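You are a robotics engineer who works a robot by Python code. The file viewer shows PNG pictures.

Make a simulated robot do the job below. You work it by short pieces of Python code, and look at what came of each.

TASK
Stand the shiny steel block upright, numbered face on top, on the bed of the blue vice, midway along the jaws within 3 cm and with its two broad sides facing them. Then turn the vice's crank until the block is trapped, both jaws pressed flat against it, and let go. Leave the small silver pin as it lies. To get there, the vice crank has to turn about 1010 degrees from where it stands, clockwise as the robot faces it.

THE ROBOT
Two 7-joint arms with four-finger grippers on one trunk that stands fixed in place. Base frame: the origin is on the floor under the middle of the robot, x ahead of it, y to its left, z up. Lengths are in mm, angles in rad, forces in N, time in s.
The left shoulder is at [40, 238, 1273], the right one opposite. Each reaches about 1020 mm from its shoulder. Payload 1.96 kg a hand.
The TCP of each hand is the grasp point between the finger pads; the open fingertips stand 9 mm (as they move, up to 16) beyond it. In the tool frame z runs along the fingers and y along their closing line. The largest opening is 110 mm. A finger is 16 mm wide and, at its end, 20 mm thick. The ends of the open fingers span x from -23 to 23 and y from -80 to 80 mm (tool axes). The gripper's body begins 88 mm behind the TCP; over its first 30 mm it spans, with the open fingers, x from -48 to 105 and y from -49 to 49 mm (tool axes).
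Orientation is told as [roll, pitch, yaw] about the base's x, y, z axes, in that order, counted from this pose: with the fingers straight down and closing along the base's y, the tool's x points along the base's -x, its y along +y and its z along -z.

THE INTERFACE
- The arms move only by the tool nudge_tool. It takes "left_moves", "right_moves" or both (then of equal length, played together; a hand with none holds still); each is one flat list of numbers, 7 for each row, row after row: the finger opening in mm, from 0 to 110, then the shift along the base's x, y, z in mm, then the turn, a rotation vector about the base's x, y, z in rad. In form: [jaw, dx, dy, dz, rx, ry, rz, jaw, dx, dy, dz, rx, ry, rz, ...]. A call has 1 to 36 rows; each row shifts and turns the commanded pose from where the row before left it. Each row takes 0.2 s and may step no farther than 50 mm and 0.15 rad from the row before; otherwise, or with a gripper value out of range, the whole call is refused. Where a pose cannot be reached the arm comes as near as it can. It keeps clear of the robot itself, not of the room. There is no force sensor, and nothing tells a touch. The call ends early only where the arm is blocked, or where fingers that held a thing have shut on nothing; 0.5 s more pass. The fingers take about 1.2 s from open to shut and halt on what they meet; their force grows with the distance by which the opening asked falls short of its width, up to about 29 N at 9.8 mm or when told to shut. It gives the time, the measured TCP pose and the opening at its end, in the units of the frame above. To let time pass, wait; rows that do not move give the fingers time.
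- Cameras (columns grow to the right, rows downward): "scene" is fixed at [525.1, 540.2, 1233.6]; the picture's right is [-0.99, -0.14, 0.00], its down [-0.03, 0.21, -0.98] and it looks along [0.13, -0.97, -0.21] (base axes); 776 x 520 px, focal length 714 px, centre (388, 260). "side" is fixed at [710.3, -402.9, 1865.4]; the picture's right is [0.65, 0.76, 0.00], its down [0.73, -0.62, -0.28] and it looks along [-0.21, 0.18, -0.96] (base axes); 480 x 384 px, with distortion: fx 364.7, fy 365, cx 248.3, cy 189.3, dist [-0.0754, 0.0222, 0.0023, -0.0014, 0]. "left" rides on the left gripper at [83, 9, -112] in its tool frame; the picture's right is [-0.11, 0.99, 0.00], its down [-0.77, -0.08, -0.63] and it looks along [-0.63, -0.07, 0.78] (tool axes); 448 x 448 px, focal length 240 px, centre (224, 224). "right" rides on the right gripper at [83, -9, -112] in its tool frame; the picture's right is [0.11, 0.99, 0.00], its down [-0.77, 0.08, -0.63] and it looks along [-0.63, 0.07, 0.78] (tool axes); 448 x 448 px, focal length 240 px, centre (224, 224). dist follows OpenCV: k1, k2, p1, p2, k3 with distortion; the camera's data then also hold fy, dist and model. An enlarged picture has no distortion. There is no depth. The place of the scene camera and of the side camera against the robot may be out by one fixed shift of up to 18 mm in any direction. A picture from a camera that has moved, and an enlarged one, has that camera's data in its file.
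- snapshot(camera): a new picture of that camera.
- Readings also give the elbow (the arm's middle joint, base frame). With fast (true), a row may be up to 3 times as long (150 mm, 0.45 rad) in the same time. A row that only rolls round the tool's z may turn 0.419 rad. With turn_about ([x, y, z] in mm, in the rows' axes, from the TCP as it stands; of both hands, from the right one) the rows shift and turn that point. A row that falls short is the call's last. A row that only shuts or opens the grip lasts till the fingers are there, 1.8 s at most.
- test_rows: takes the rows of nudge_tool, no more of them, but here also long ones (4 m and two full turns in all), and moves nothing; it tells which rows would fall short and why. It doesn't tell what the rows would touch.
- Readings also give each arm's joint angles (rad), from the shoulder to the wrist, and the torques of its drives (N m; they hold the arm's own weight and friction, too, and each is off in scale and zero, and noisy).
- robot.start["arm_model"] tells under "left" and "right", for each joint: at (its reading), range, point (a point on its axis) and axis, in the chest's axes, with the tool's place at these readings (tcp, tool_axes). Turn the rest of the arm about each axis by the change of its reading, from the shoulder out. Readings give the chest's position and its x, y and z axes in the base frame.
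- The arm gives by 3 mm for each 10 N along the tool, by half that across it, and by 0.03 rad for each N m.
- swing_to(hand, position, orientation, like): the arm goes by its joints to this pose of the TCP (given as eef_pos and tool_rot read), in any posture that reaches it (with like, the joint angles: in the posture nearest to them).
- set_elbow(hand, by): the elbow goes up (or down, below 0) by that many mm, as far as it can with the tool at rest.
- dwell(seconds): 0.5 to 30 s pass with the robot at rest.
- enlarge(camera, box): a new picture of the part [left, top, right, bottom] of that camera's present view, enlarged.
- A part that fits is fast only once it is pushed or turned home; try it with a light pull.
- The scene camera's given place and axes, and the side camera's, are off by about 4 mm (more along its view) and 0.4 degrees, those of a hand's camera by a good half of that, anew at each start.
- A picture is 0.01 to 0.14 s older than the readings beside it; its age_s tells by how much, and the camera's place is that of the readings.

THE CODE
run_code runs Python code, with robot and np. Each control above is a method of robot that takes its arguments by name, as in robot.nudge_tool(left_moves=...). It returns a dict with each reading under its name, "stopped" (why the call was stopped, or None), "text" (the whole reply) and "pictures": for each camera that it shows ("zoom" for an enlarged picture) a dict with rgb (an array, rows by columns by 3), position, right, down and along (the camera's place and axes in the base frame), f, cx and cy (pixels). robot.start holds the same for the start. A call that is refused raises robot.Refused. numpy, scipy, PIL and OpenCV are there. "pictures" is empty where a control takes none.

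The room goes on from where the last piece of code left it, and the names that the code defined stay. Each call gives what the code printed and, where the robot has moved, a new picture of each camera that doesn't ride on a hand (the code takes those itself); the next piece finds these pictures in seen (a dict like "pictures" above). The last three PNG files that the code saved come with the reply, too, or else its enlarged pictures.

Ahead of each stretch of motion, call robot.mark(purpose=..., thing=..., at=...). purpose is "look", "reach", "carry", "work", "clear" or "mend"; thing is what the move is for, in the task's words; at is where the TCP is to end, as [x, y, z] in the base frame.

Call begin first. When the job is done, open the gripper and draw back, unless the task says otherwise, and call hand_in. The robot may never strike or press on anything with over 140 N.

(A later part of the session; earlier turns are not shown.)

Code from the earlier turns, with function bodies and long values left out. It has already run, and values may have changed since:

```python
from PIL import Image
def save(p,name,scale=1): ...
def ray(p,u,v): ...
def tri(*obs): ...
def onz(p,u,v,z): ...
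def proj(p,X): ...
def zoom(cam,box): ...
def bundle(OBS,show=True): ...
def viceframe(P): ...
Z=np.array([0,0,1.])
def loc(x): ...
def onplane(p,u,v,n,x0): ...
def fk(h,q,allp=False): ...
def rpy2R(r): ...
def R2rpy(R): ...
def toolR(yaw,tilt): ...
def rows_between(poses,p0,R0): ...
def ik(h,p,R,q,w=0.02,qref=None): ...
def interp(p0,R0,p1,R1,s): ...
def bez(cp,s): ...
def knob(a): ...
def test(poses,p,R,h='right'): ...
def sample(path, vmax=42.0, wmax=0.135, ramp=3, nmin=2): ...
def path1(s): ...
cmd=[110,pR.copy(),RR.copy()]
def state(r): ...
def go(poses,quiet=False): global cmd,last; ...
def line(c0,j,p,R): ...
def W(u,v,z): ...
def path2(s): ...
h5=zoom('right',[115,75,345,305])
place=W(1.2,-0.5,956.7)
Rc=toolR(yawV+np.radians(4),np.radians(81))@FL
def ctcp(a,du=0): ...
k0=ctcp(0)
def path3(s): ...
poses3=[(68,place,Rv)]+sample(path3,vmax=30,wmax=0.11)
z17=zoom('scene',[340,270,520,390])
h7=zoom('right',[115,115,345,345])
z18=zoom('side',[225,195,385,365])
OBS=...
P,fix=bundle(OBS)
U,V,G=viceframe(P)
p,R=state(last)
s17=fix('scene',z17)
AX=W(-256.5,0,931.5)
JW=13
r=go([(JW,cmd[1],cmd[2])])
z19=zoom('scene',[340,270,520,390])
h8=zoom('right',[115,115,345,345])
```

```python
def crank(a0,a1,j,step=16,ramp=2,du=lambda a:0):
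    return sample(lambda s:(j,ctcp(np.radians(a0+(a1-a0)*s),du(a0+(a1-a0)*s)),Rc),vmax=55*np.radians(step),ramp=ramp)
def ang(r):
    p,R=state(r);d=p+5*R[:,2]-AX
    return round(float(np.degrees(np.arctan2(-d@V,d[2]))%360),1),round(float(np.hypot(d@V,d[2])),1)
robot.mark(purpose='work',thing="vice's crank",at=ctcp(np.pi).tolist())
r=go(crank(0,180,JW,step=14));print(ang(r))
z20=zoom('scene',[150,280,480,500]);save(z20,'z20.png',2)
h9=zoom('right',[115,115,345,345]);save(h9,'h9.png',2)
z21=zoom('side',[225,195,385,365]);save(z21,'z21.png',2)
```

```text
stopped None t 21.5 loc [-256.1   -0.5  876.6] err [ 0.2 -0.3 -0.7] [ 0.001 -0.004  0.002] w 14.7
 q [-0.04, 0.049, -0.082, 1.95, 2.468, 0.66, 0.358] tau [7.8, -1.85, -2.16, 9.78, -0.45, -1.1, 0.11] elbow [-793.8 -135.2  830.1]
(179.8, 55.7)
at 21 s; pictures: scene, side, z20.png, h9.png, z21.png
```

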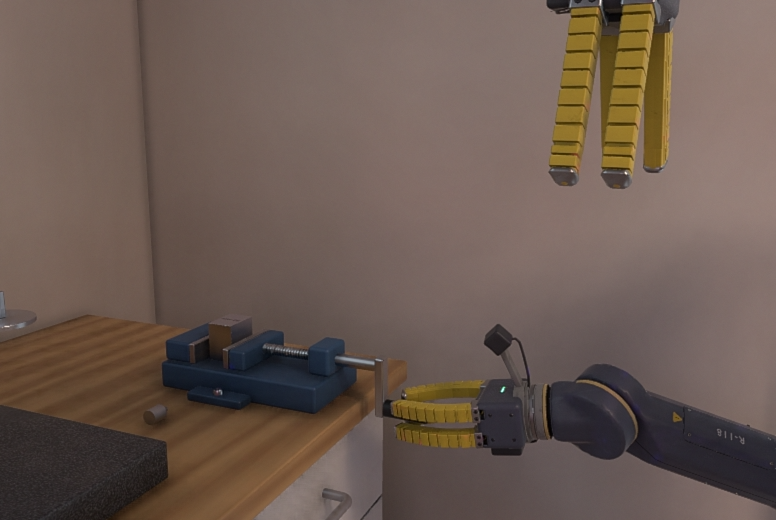

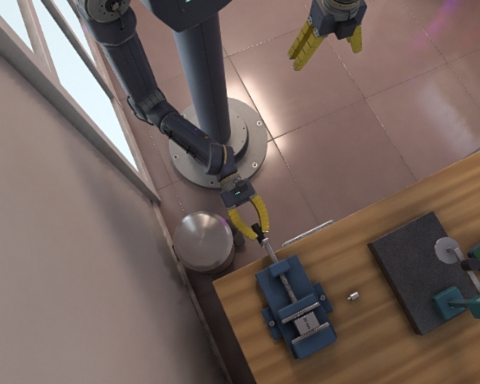

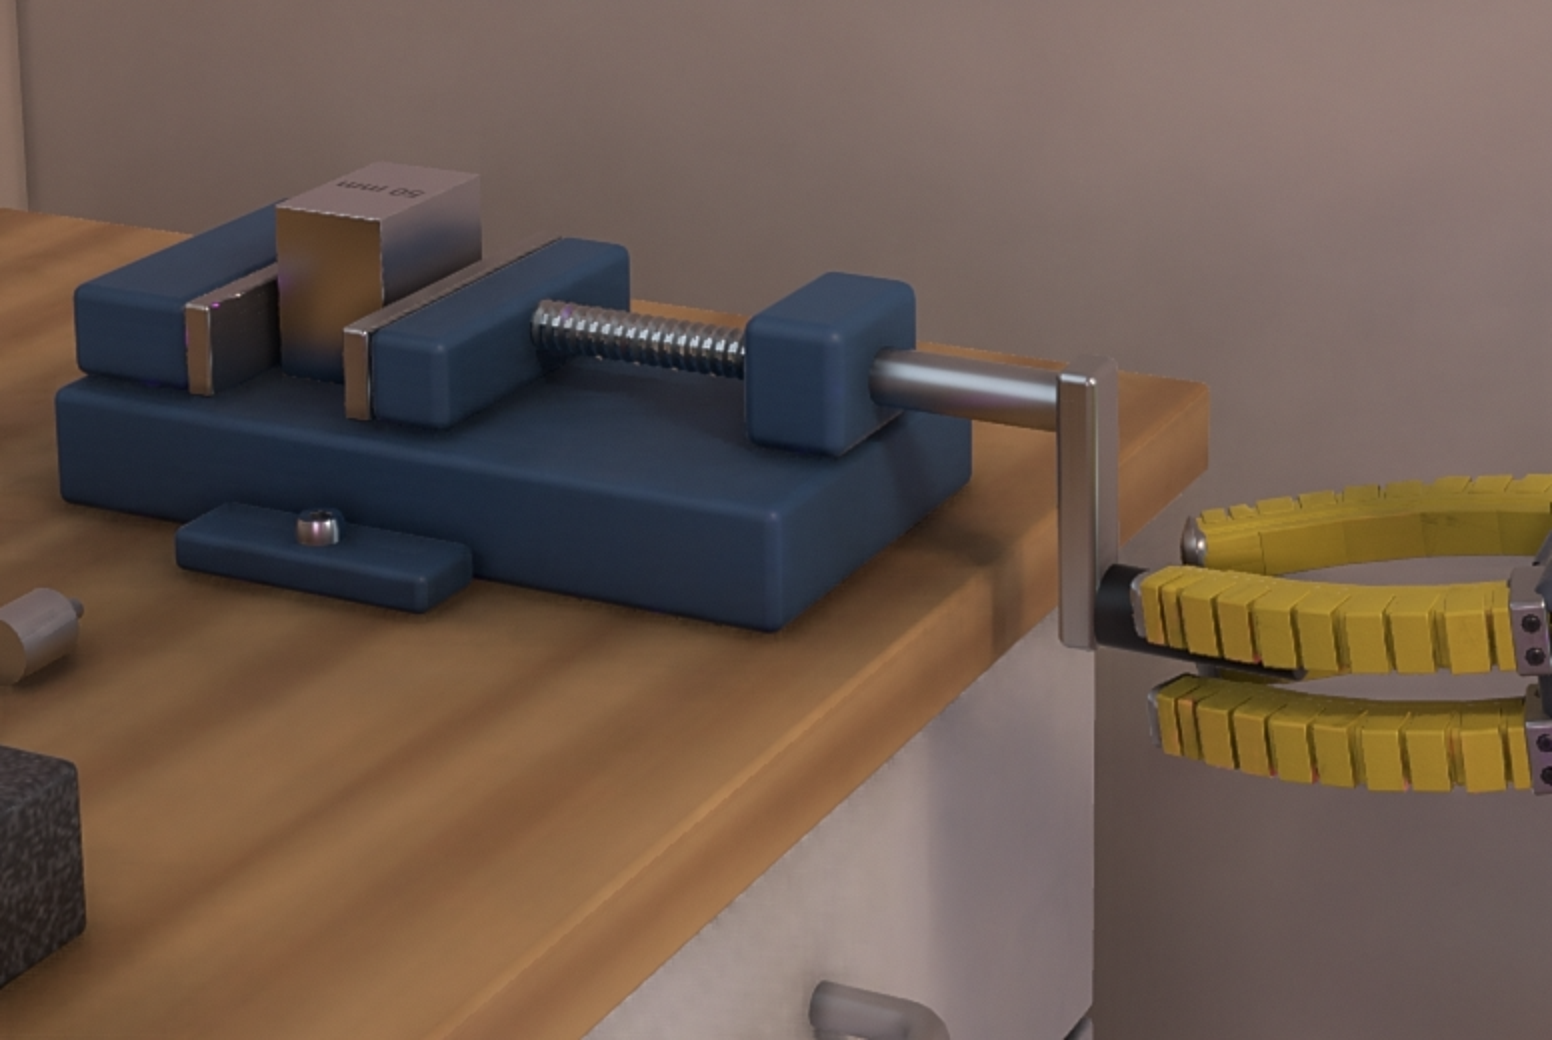

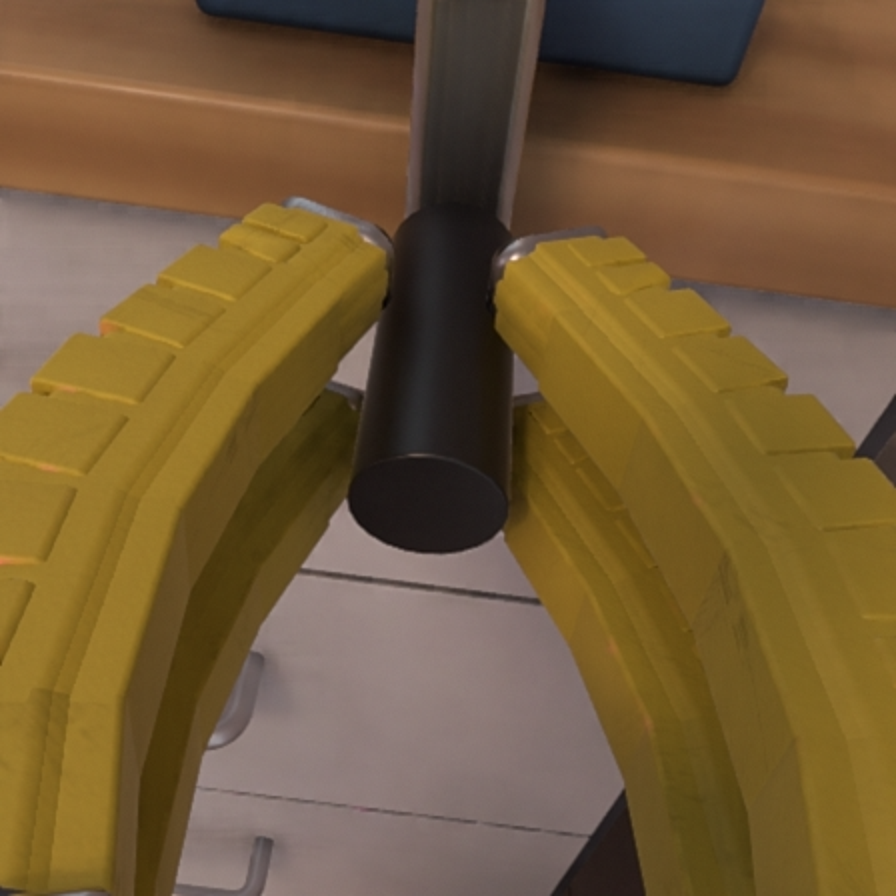

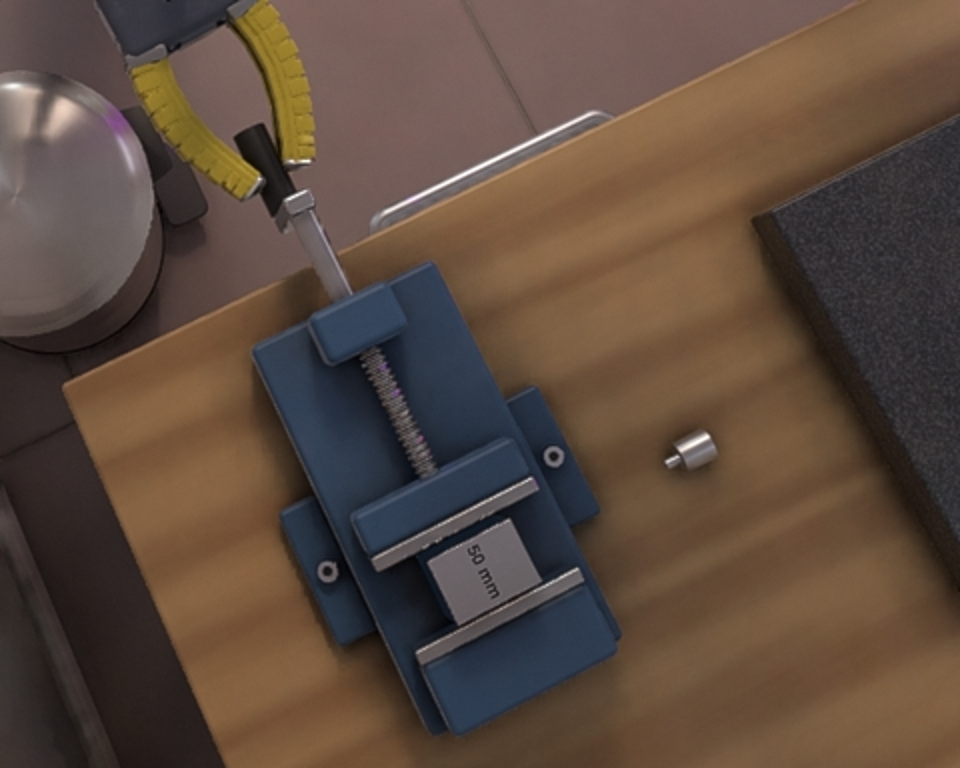

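```python
robot.mark(purpose='work',thing="vice's crank",at=ctcp(np.radians(960)).tolist())
for a0,a1 in [(180,720),(720,960)]:
    ps=crank(a0,a1,JW,step=16);t=test(ps,cmd[1],cmd[2]);print(len(ps),t)
    assert t.startswith('every')
    r=go(ps);print(ang(r))
    assert not r['stopped'] and 13.6<r['right_gripper_width']<18 and loc(np.array(r['right_elbow']))[1]>-170
z22=zoom('scene',[150,280,480,500]);save(z22,'z22.png',2)
h10=zoom('right',[115,115,345,345]);save(h10,'h10.png',2)
z23=zoom('side',[265,290,355,362]);save(z23,'z23.png',2)
```

```text
36 every row is in reach
stopped None t 29.0 loc [-256.9    2.7  988. ] err [0.3 3.  0.7] [-0.003 -0.005 -0.   ] w 15.3
 q [0.068, 0.093, -0.119, 2.183, 2.496, 1.042, 0.103] tau [9.17, 2.36, 2.39, 7.27, -1.23, -1.18, 0.15] elbow [-743.2 -135.8  835.8]
(356.9, 55.8)
17 every row is in reach
stopped None t 32.9 loc [-256.8   47.5  904.3] err [-0.3  0.3 -0.5] [-0.003 -0.002 -0.001] w 14.8
 q [0.005, -0.038, -0.127, 1.972, 2.386, 0.744, 0.286] tau [10.5, -2.86, -1.53, 9.73, -0.87, -1.71, 0.18] elbow [-785.2  -88.   830.8]
(239.7, 55.4)
at 33 s; pictures: scene, side, z22.png, h10.png, z23.png
```

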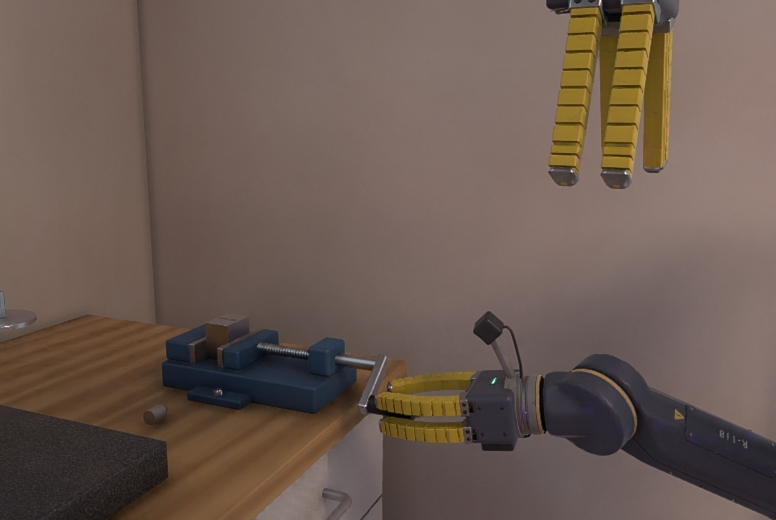

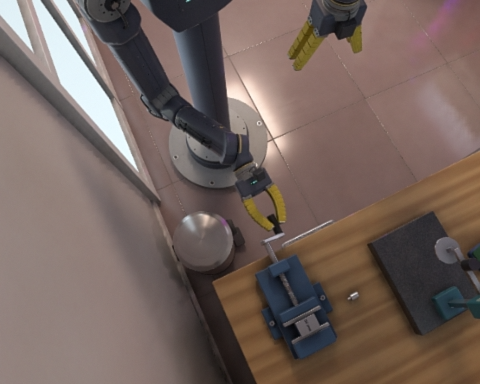

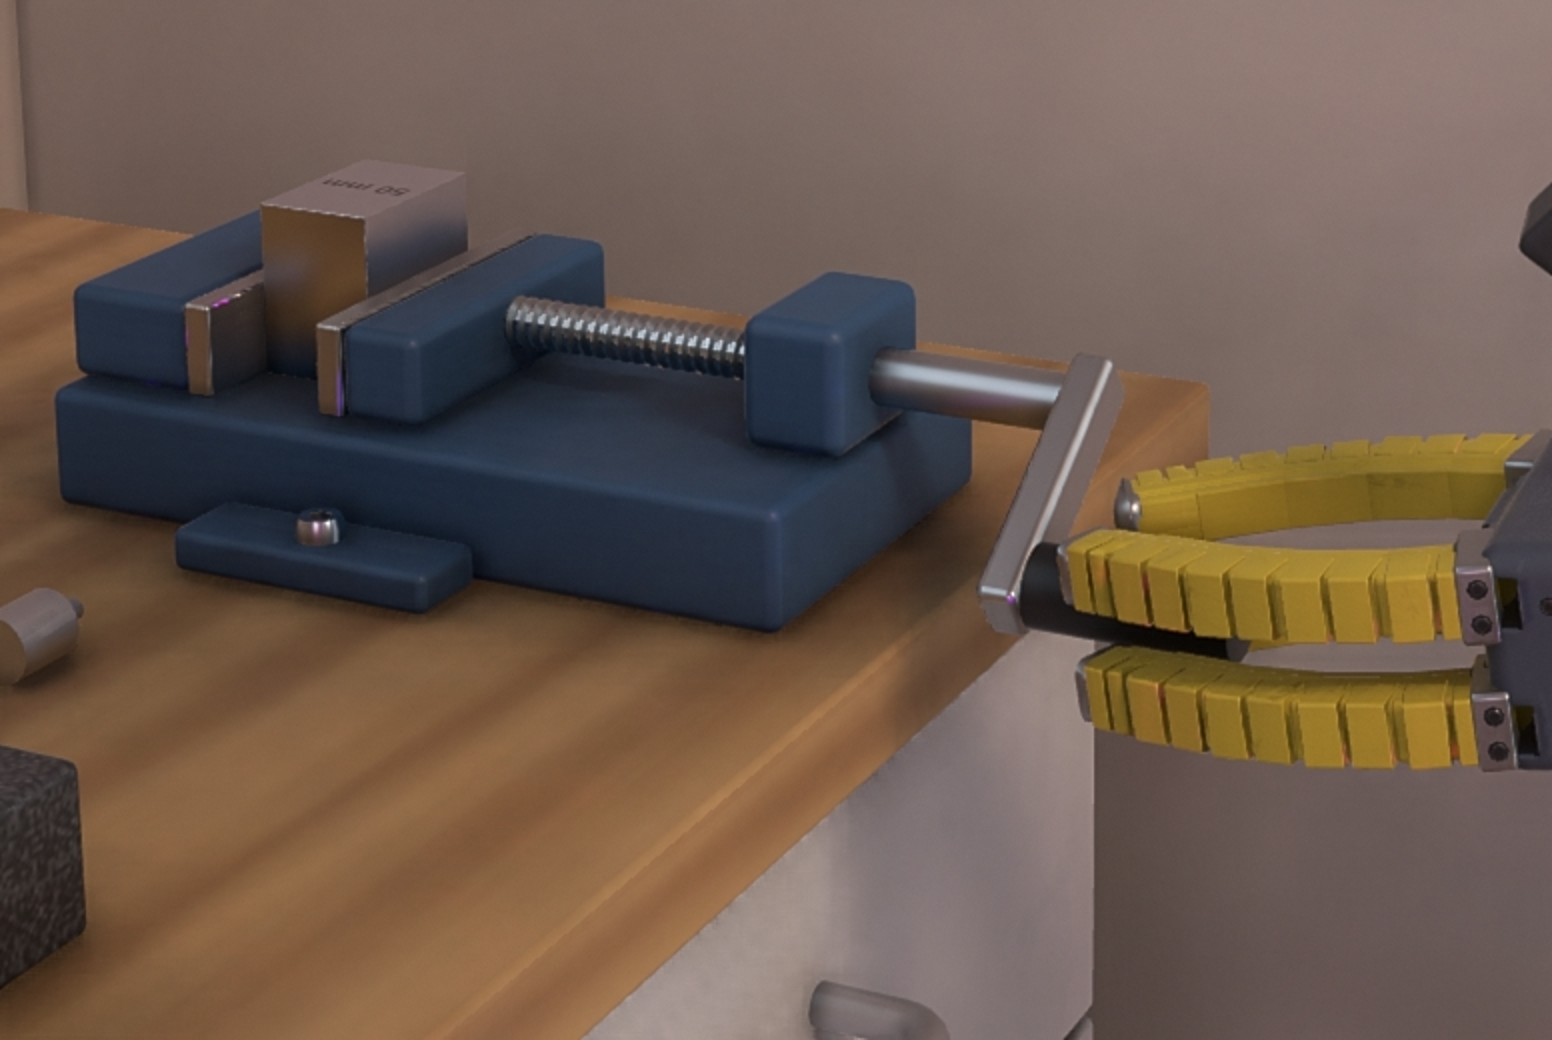

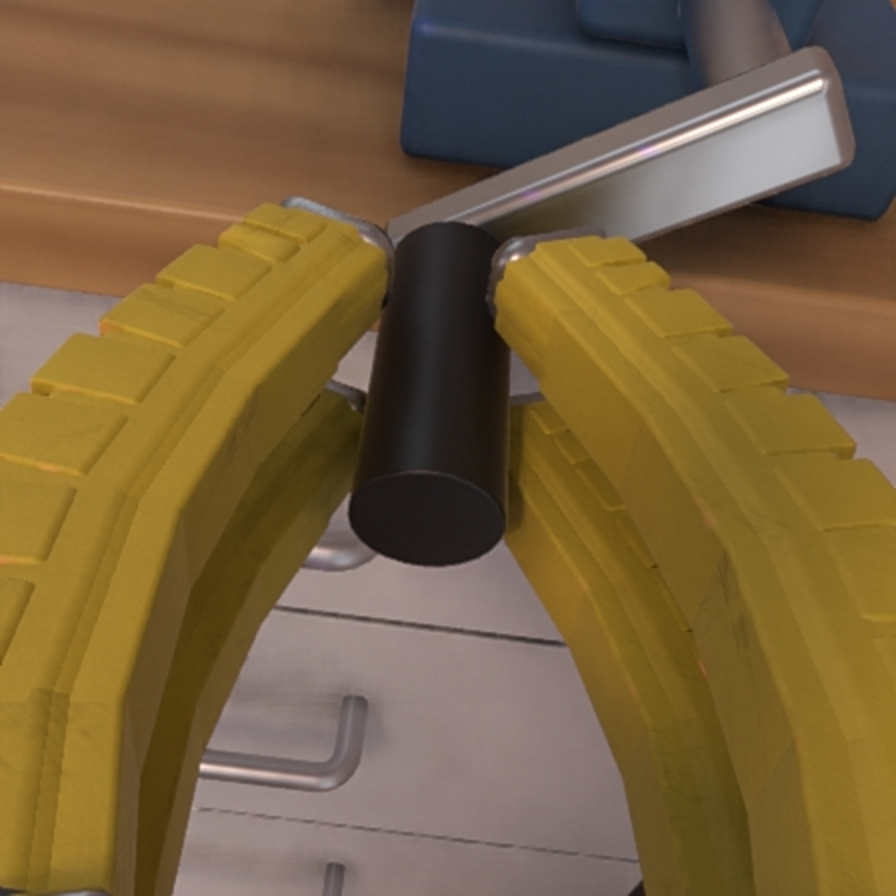

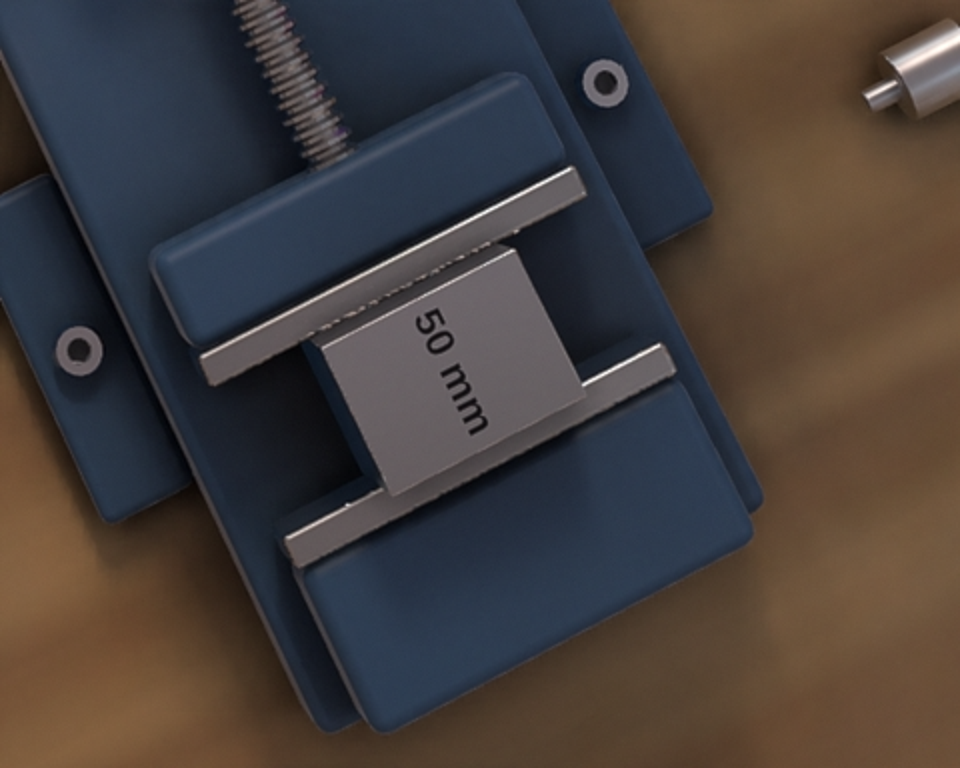

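```python
robot.mark(purpose='work',thing="vice's crank",at=ctcp(np.radians(1015)).tolist())
A=960
def lift_force(r):
    t=r['right_joint torques'];return round(((t[0]-10.3)+(t[3]-9.7))/2/0.53,1)
for a1 in (998,1008,1016):
    r=go(crank(A,a1,0,step=8,ramp=1));A=a1
    print(A,ang(r),'F',lift_force(r))
    if r['stopped'] or lift_force(r)>14: break
z24=zoom('scene',[150,280,480,500]);save(z24,'z24.png',2)
h11=zoom('right',[115,115,345,345]);save(h11,'h11.png',2)
```

```text
stopped None t 34.4 loc [-257.2   55.2  935.8] err [-0.4  1.2 -4.1] [ 0.011 -0.002 -0.002] w 2.7
 q [0.04, -0.038, -0.155, 2.037, 2.382, 0.86, 0.222] tau [15.73, -2.81, 0.09, 14.87, -1.53, -3.56, -0.3] elbow [-772.7  -85.5  832. ]
998 (273.6, 55.6) F 10.0
stopped None t 35.2 loc [-256.9   53.6  946.7] err [ 0.   1.7 -2.6] [ 0.006 -0.007  0.   ] w 4.6
 q [0.047, -0.037, -0.152, 2.058, 2.396, 0.887, 0.187] tau [15.48, -1.88, 0.27, 15.13, -2.12, -3.17, -0.03] elbow [-771.2  -84.7  835.3]
1008 (285.0, 55.9) F 10.0
stopped None t 35.9 loc [-257.    50.7  952.4] err [-0.1  1.7 -4. ] [ 0.006 -0.002  0.001] w 4.6
 q [0.054, -0.03, -0.154, 2.073, 2.4, 0.913, 0.171] tau [15.79, -1.99, 0.68, 15.14, -2.39, -3.59, -0.18] elbow [-765.1  -88.4  833.2]
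1016 (291.5, 54.9) F 10.3
at 36 s; pictures: scene, side, z24.png, h11.png
```

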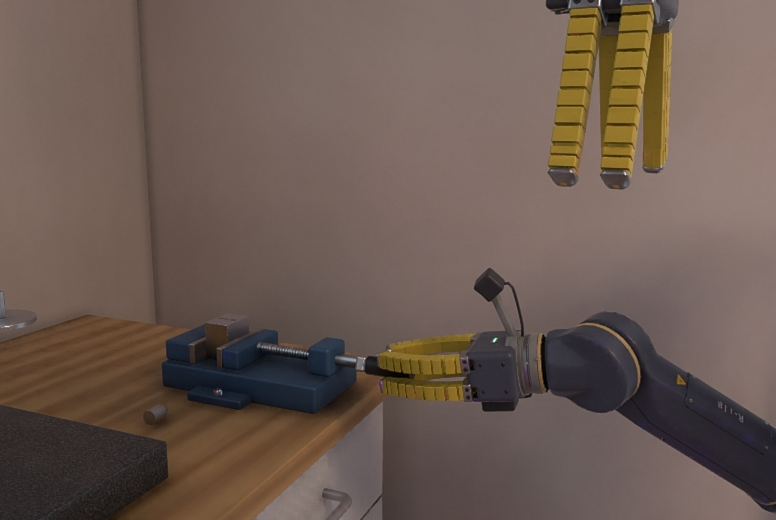

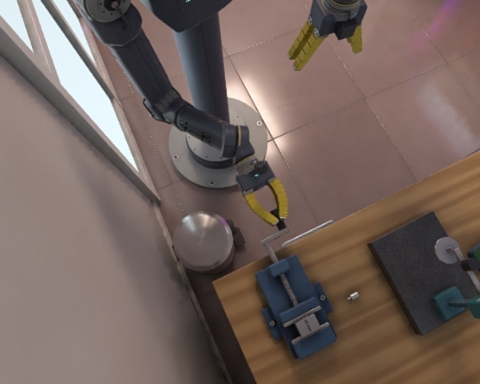

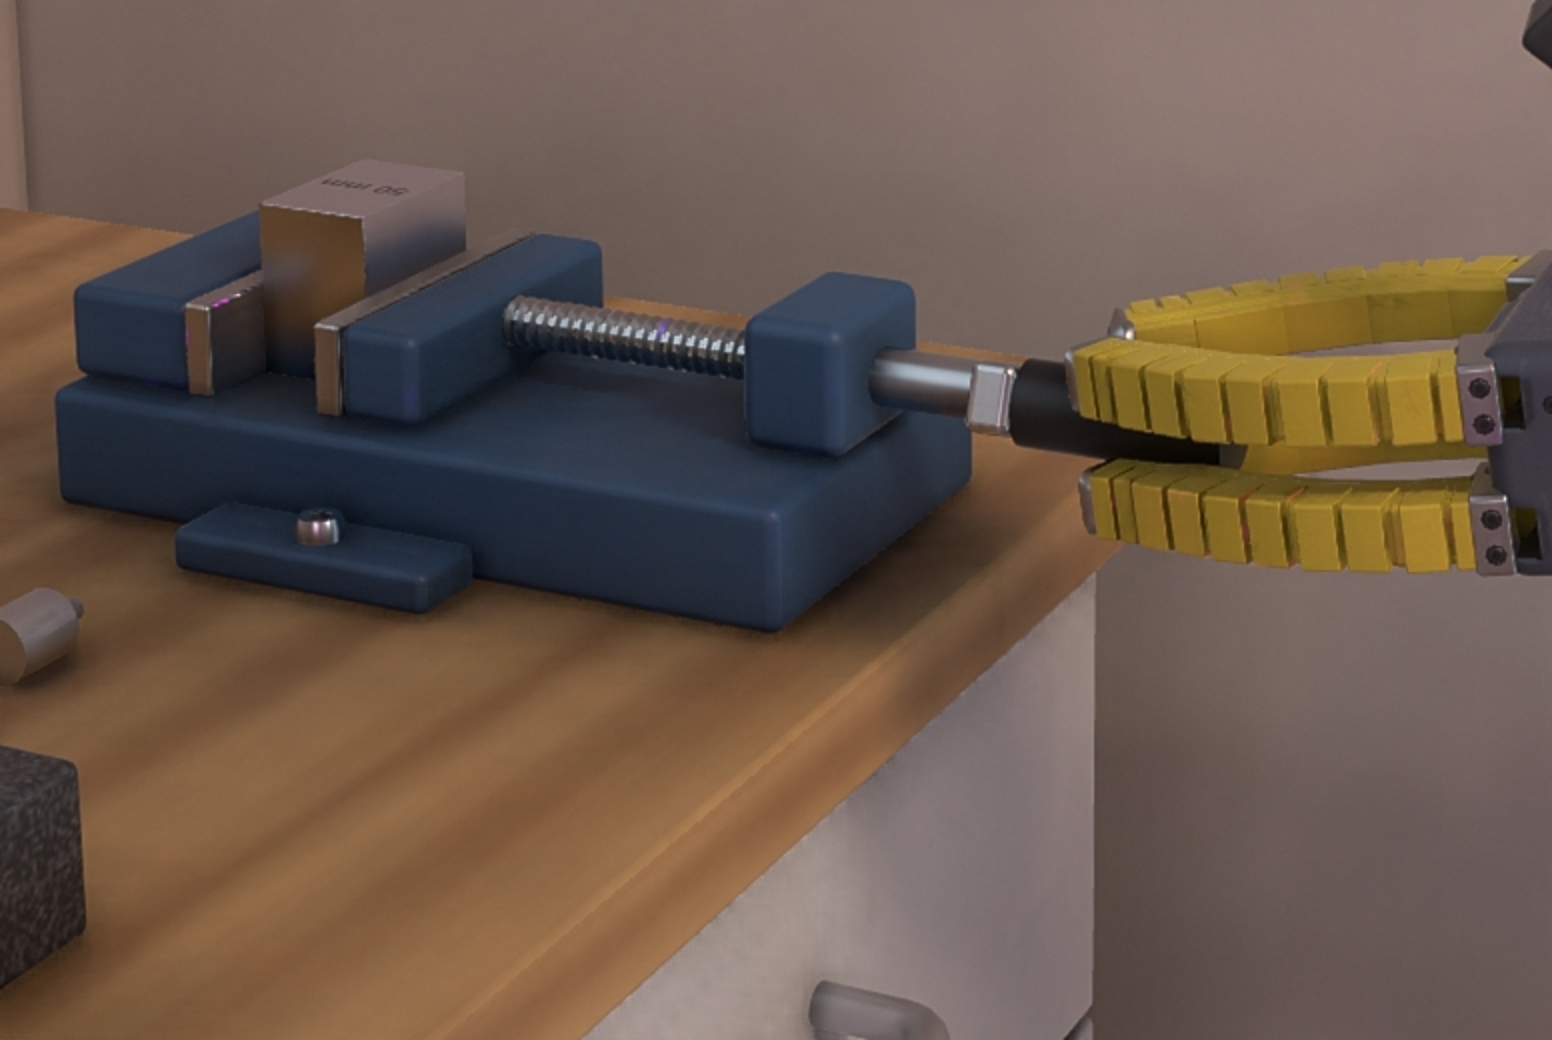

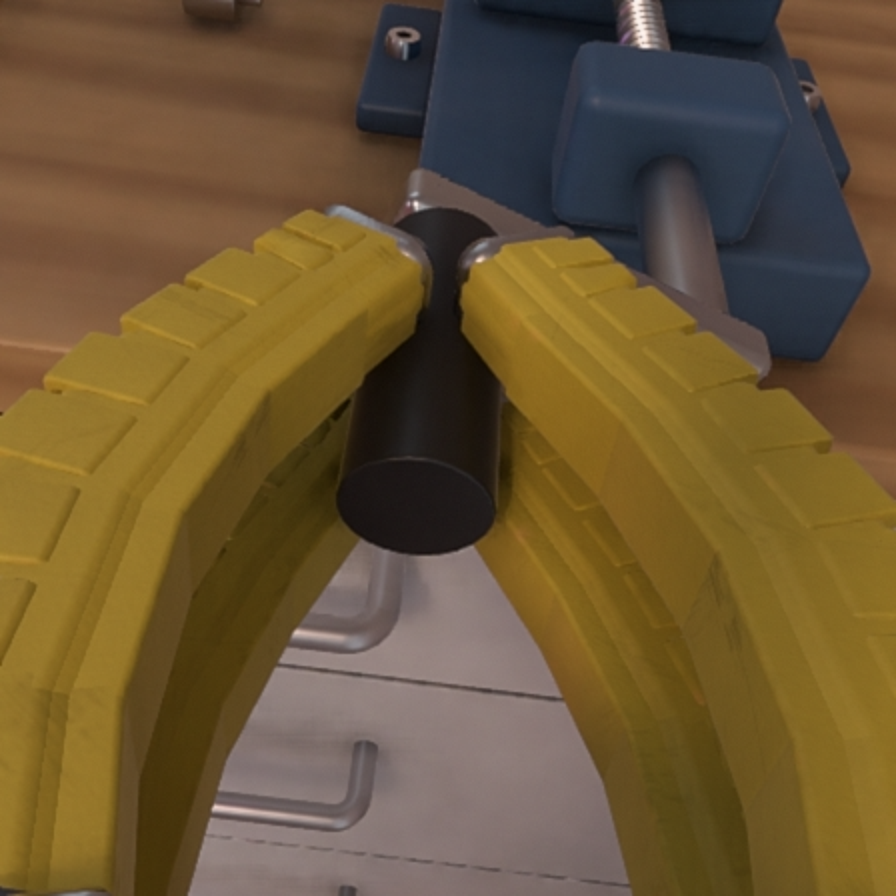

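```python
import cv2
BOX=[170,300,300,387]
def gray(): return np.mean([cv2.cvtColor(zoom('scene',BOX)['rgb'],cv2.COLOR_RGB2GRAY).astype(np.float32) for _ in range(1)],0)
def shift(a,b,x0,y0,x1,y1):
    M=np.eye(2,3,dtype=np.float32)
    _,M=cv2.findTransformECC(a[y0:y1,x0:x1],b[y0:y1,x0:x1],M,cv2.MOTION_TRANSLATION,(3,100,1e-6),None,5)
    return round(float(-M[0,2]/4.3),3)
g0=gray()
robot.mark(purpose='work',thing="vice's crank",at=ctcp(np.radians(1032)).tolist())
for a1 in (1024,1032):
    r=go(crank(A,a1,0,step=8,ramp=1));A=a1
    g=gray()
    print(A,ang(r),'F',lift_force(r),'block',shift(g0,g,200,80,480,170),'jaw',shift(g0,g,270,290,430,420))
    if r['stopped'] or lift_force(r)>17: break
Image.fromarray(g.astype(np.uint8)).save('g.png')
h12=zoom('right',[115,115,345,345]);save(h12,'h12.png',2)
```

```text
stopped None t 36.7 loc [-257.2   49.3  957.1] err [ 0.2  4.1 -5.9] [ 0.013 -0.     0.001] w 4.6
 q [0.059, -0.021, -0.155, 2.087, 2.409, 0.935, 0.161] tau [18.72, 0.76, 2.65, 17.97, -3.31, -4.41, -0.22] elbow [-763.   -89.8  834.4]
1024 (296.6, 55.5) F 15.7 block 0.005 jaw 0.063
stopped None t 37.5 loc [-257.4   46.9  960.4] err [ 0.7  6.4 -8.7] [0.019 0.004 0.005] w 4.9
 q [0.065, -0.01, -0.155, 2.101, 2.421, 0.962, 0.148] tau [21.71, 2.68, 6.09, 22.3, -4.98, -5.47, -0.42] elbow [-758.2  -91.5  830.8]
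1032 (300.7, 55.0) F 22.7 block 0.021 jaw 0.092
at 38 s; pictures: scene, side, g.png, h12.png
```

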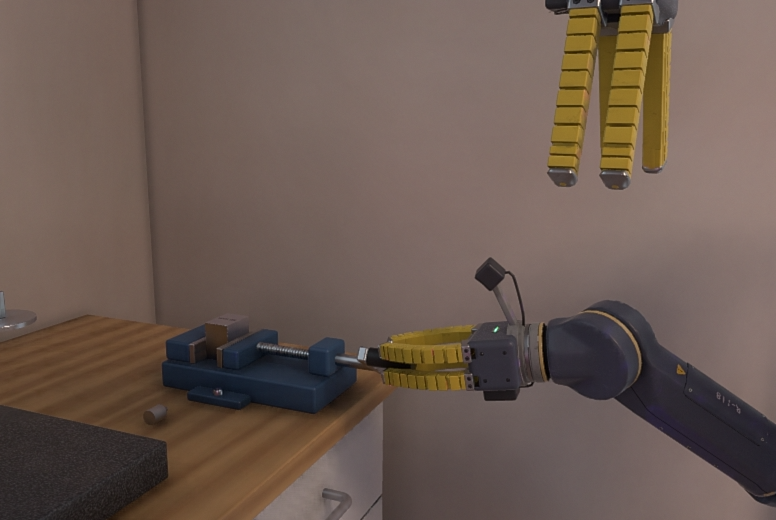

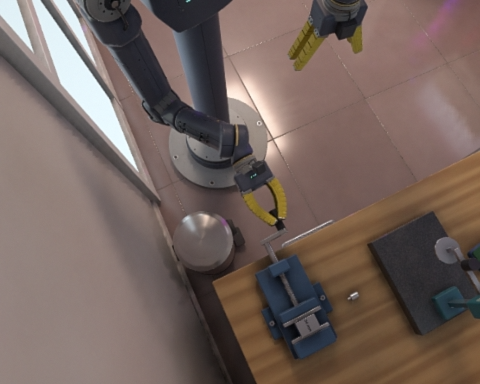

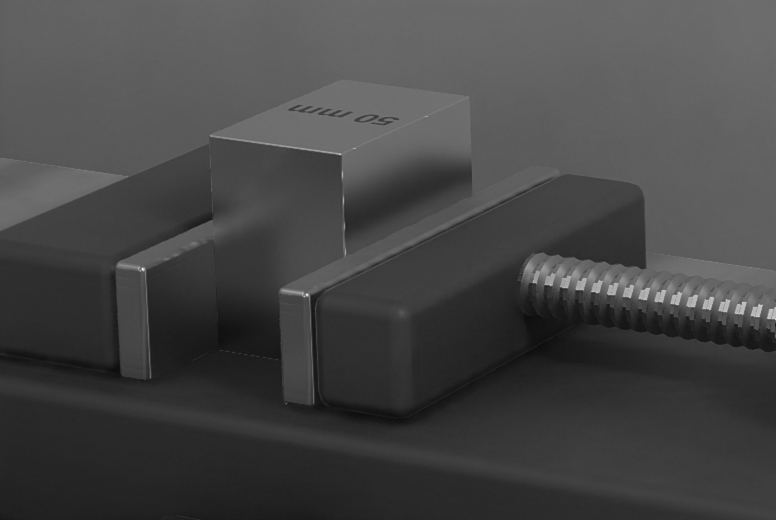

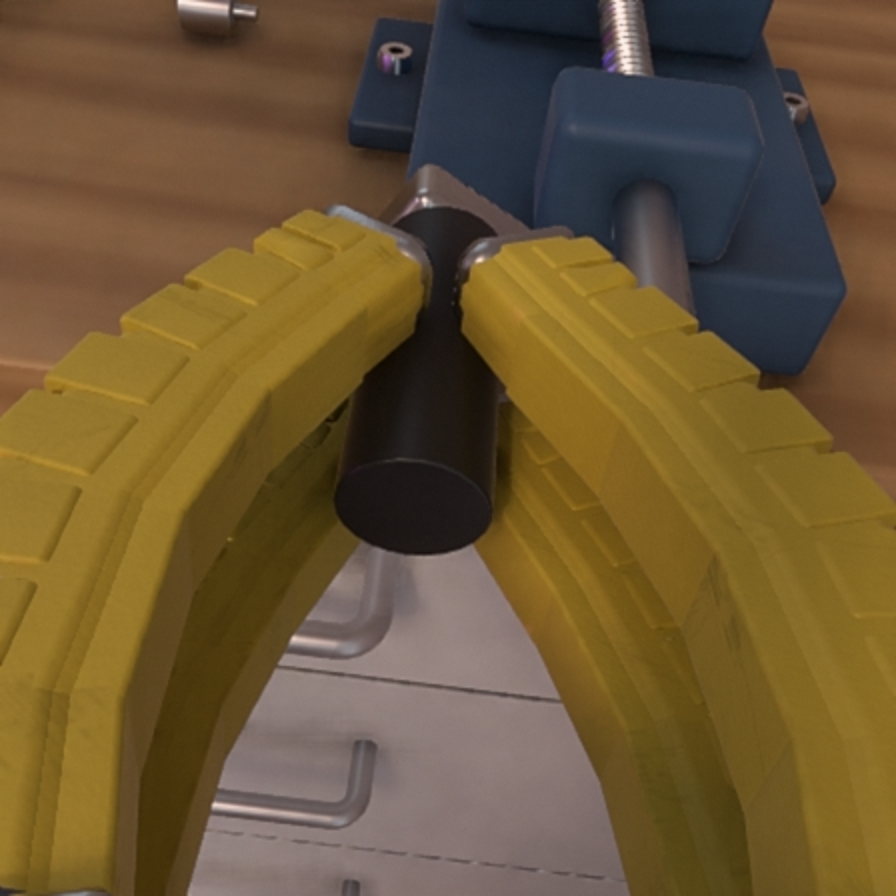

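```python
rel=ctcp(np.radians(1022));back=rel-105*U+15*Z
ps=[(0,ctcp(np.radians(1027)),Rc),(0,rel,Rc),(60,rel,Rc)]+sample(line([60,rel,Rc],60,back,Rc),vmax=28,ramp=2)
t=test(ps,cmd[1],cmd[2]);print(t)
assert t.startswith('every')
robot.mark(purpose='clear',thing="vice's crank",at=back.tolist())
r=go(ps)
g=gray();print('block',shift(g0,g,200,80,480,170),'jaw',shift(g0,g,270,290,430,420))
z25=zoom('scene',[130,270,490,511]);save(z25,'z25.png',2)
z26=zoom('side',[275,298,345,354]);save(z26,'z26.png',2)
h13=zoom('right',[130,30,350,250]);save(h13,'h13.png',2)
```

```text
every row is in reach
stopped None t 40.3 loc [-361.2   45.6  974.9] err [ 0.  -0.8 -1.5] [ 0.002 -0.001  0.001] w 60.3
 q [-0.147, -0.077, -0.225, 2.342, 2.314, 0.997, 0.082] tau [3.54, -4.98, -1.55, 8.36, -0.62, -1.36, 0.21] elbow [-855.3  -85.   832.3]
block 0.022 jaw 0.099
at 40 s; pictures: scene, side, z25.png, z26.png, h13.png
```

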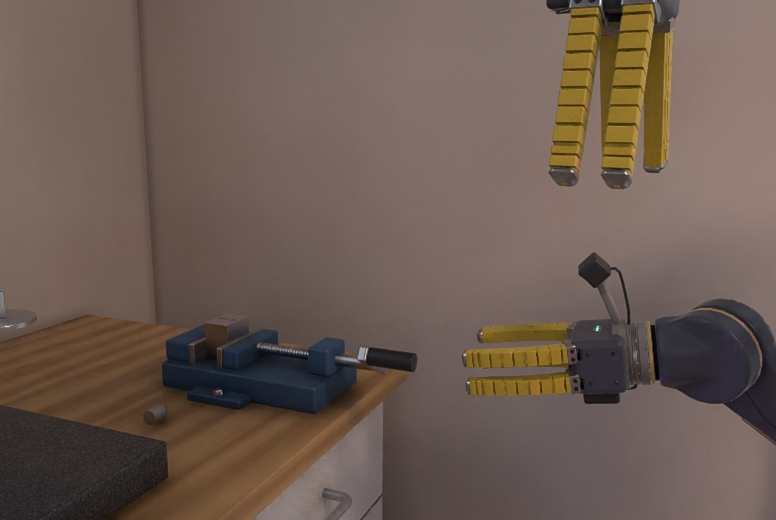

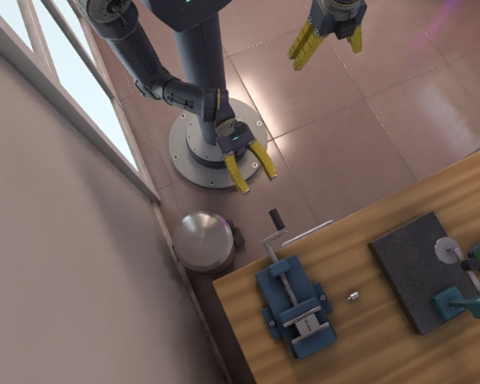

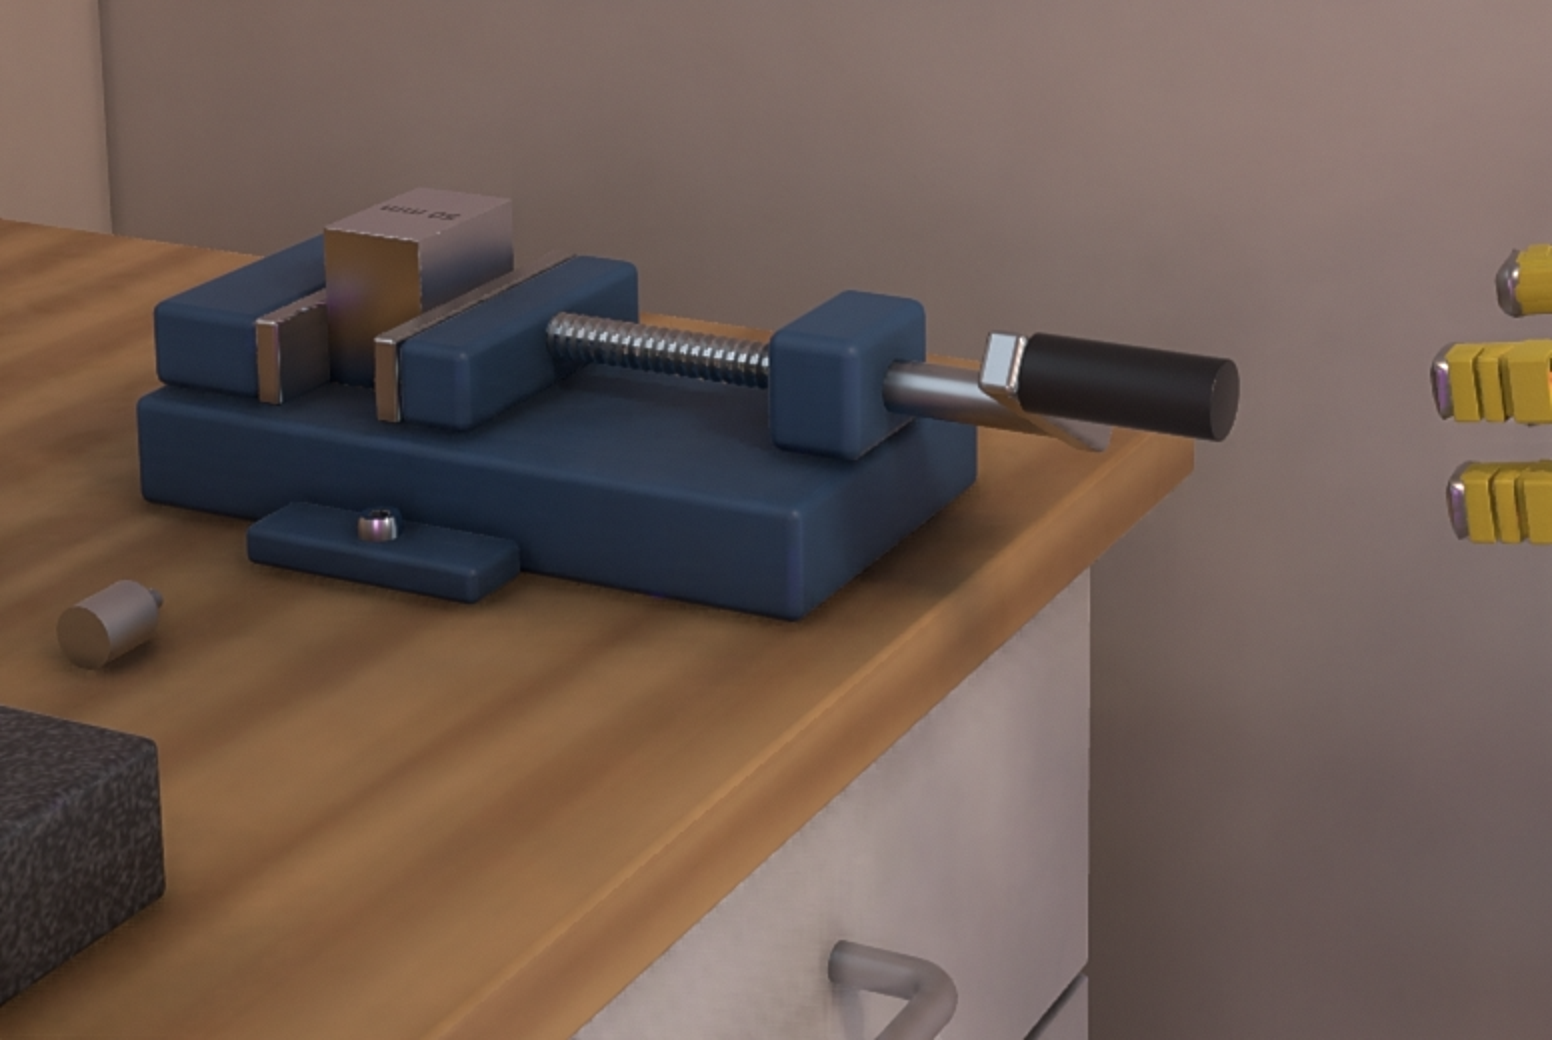

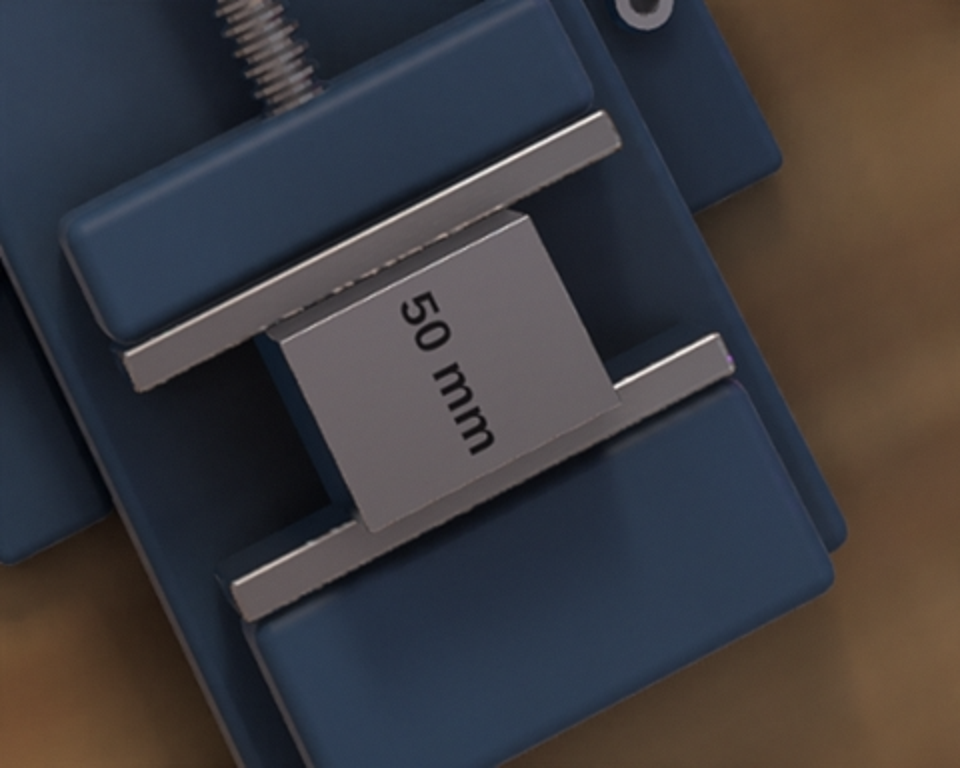

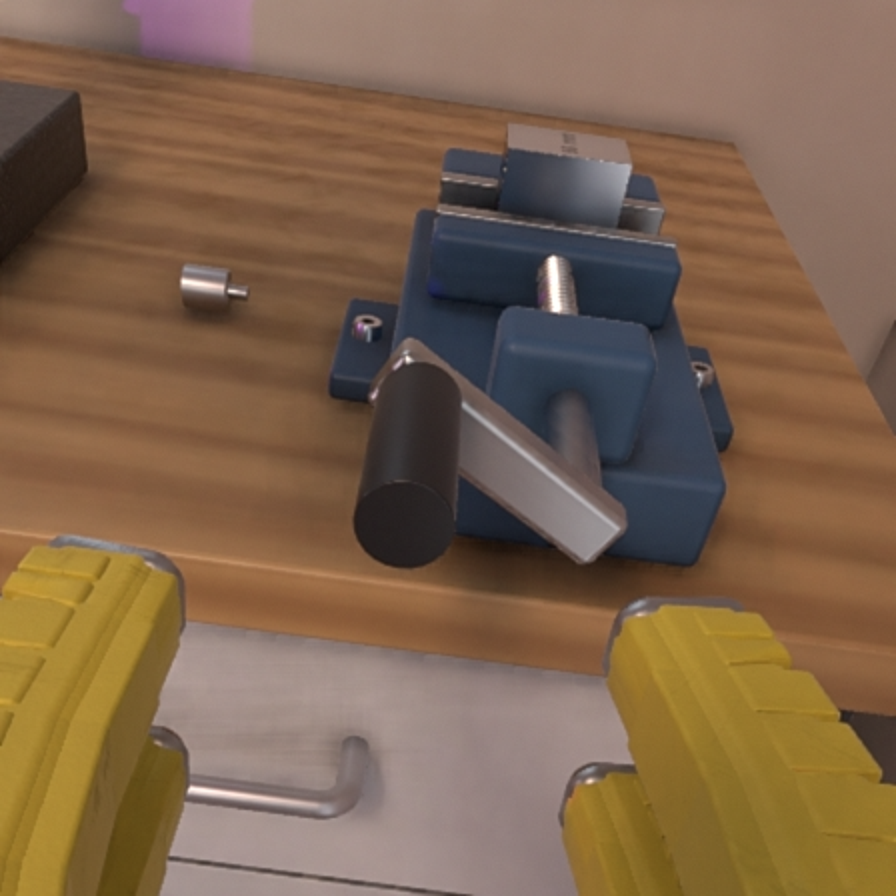

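```python
a=fix('side',z26);b=fix('scene',z25)
for (u,v),(x,y) in [((281,344),(512,199)),((527,216),(418,238)),((620,404),(325,229)),((372,533),(421,187))]:
    print('block top',loc(tri((a,u/2,v/2),(b,x/2,y/2))[0]))
for u,v in [(622,144),(138,392),(719,333),(230,584)]: print('jaw',loc(onz(a,u/2,v/2,941)))
k=loc(tri((b,1225/2,400/2),(fix('right',h13),405/2,524/2))[0]);print(k,720+np.degrees(np.arctan2(-k[1],k[2]-931.5))%360)
```

```text
block top [-11.7 -24.4 964.2]
block top [-11.7  25.1 965.1]
block top [ 22.8  25.  963.8]
block top [ 22.7 -24.4 964.2]
jaw [-12.4  49.9 941. ]
jaw [-12.5 -49.5 941. ]
jaw [ 23.8  50.2 941. ]
jaw [ 23.3 -49.3 941. ]
[-279.4   47.3  960.1] 1021.1593045083443
at 40 s; pictures: none, as the robot has not moved
```

Request:
hand_in()

```text
Handed in.
```

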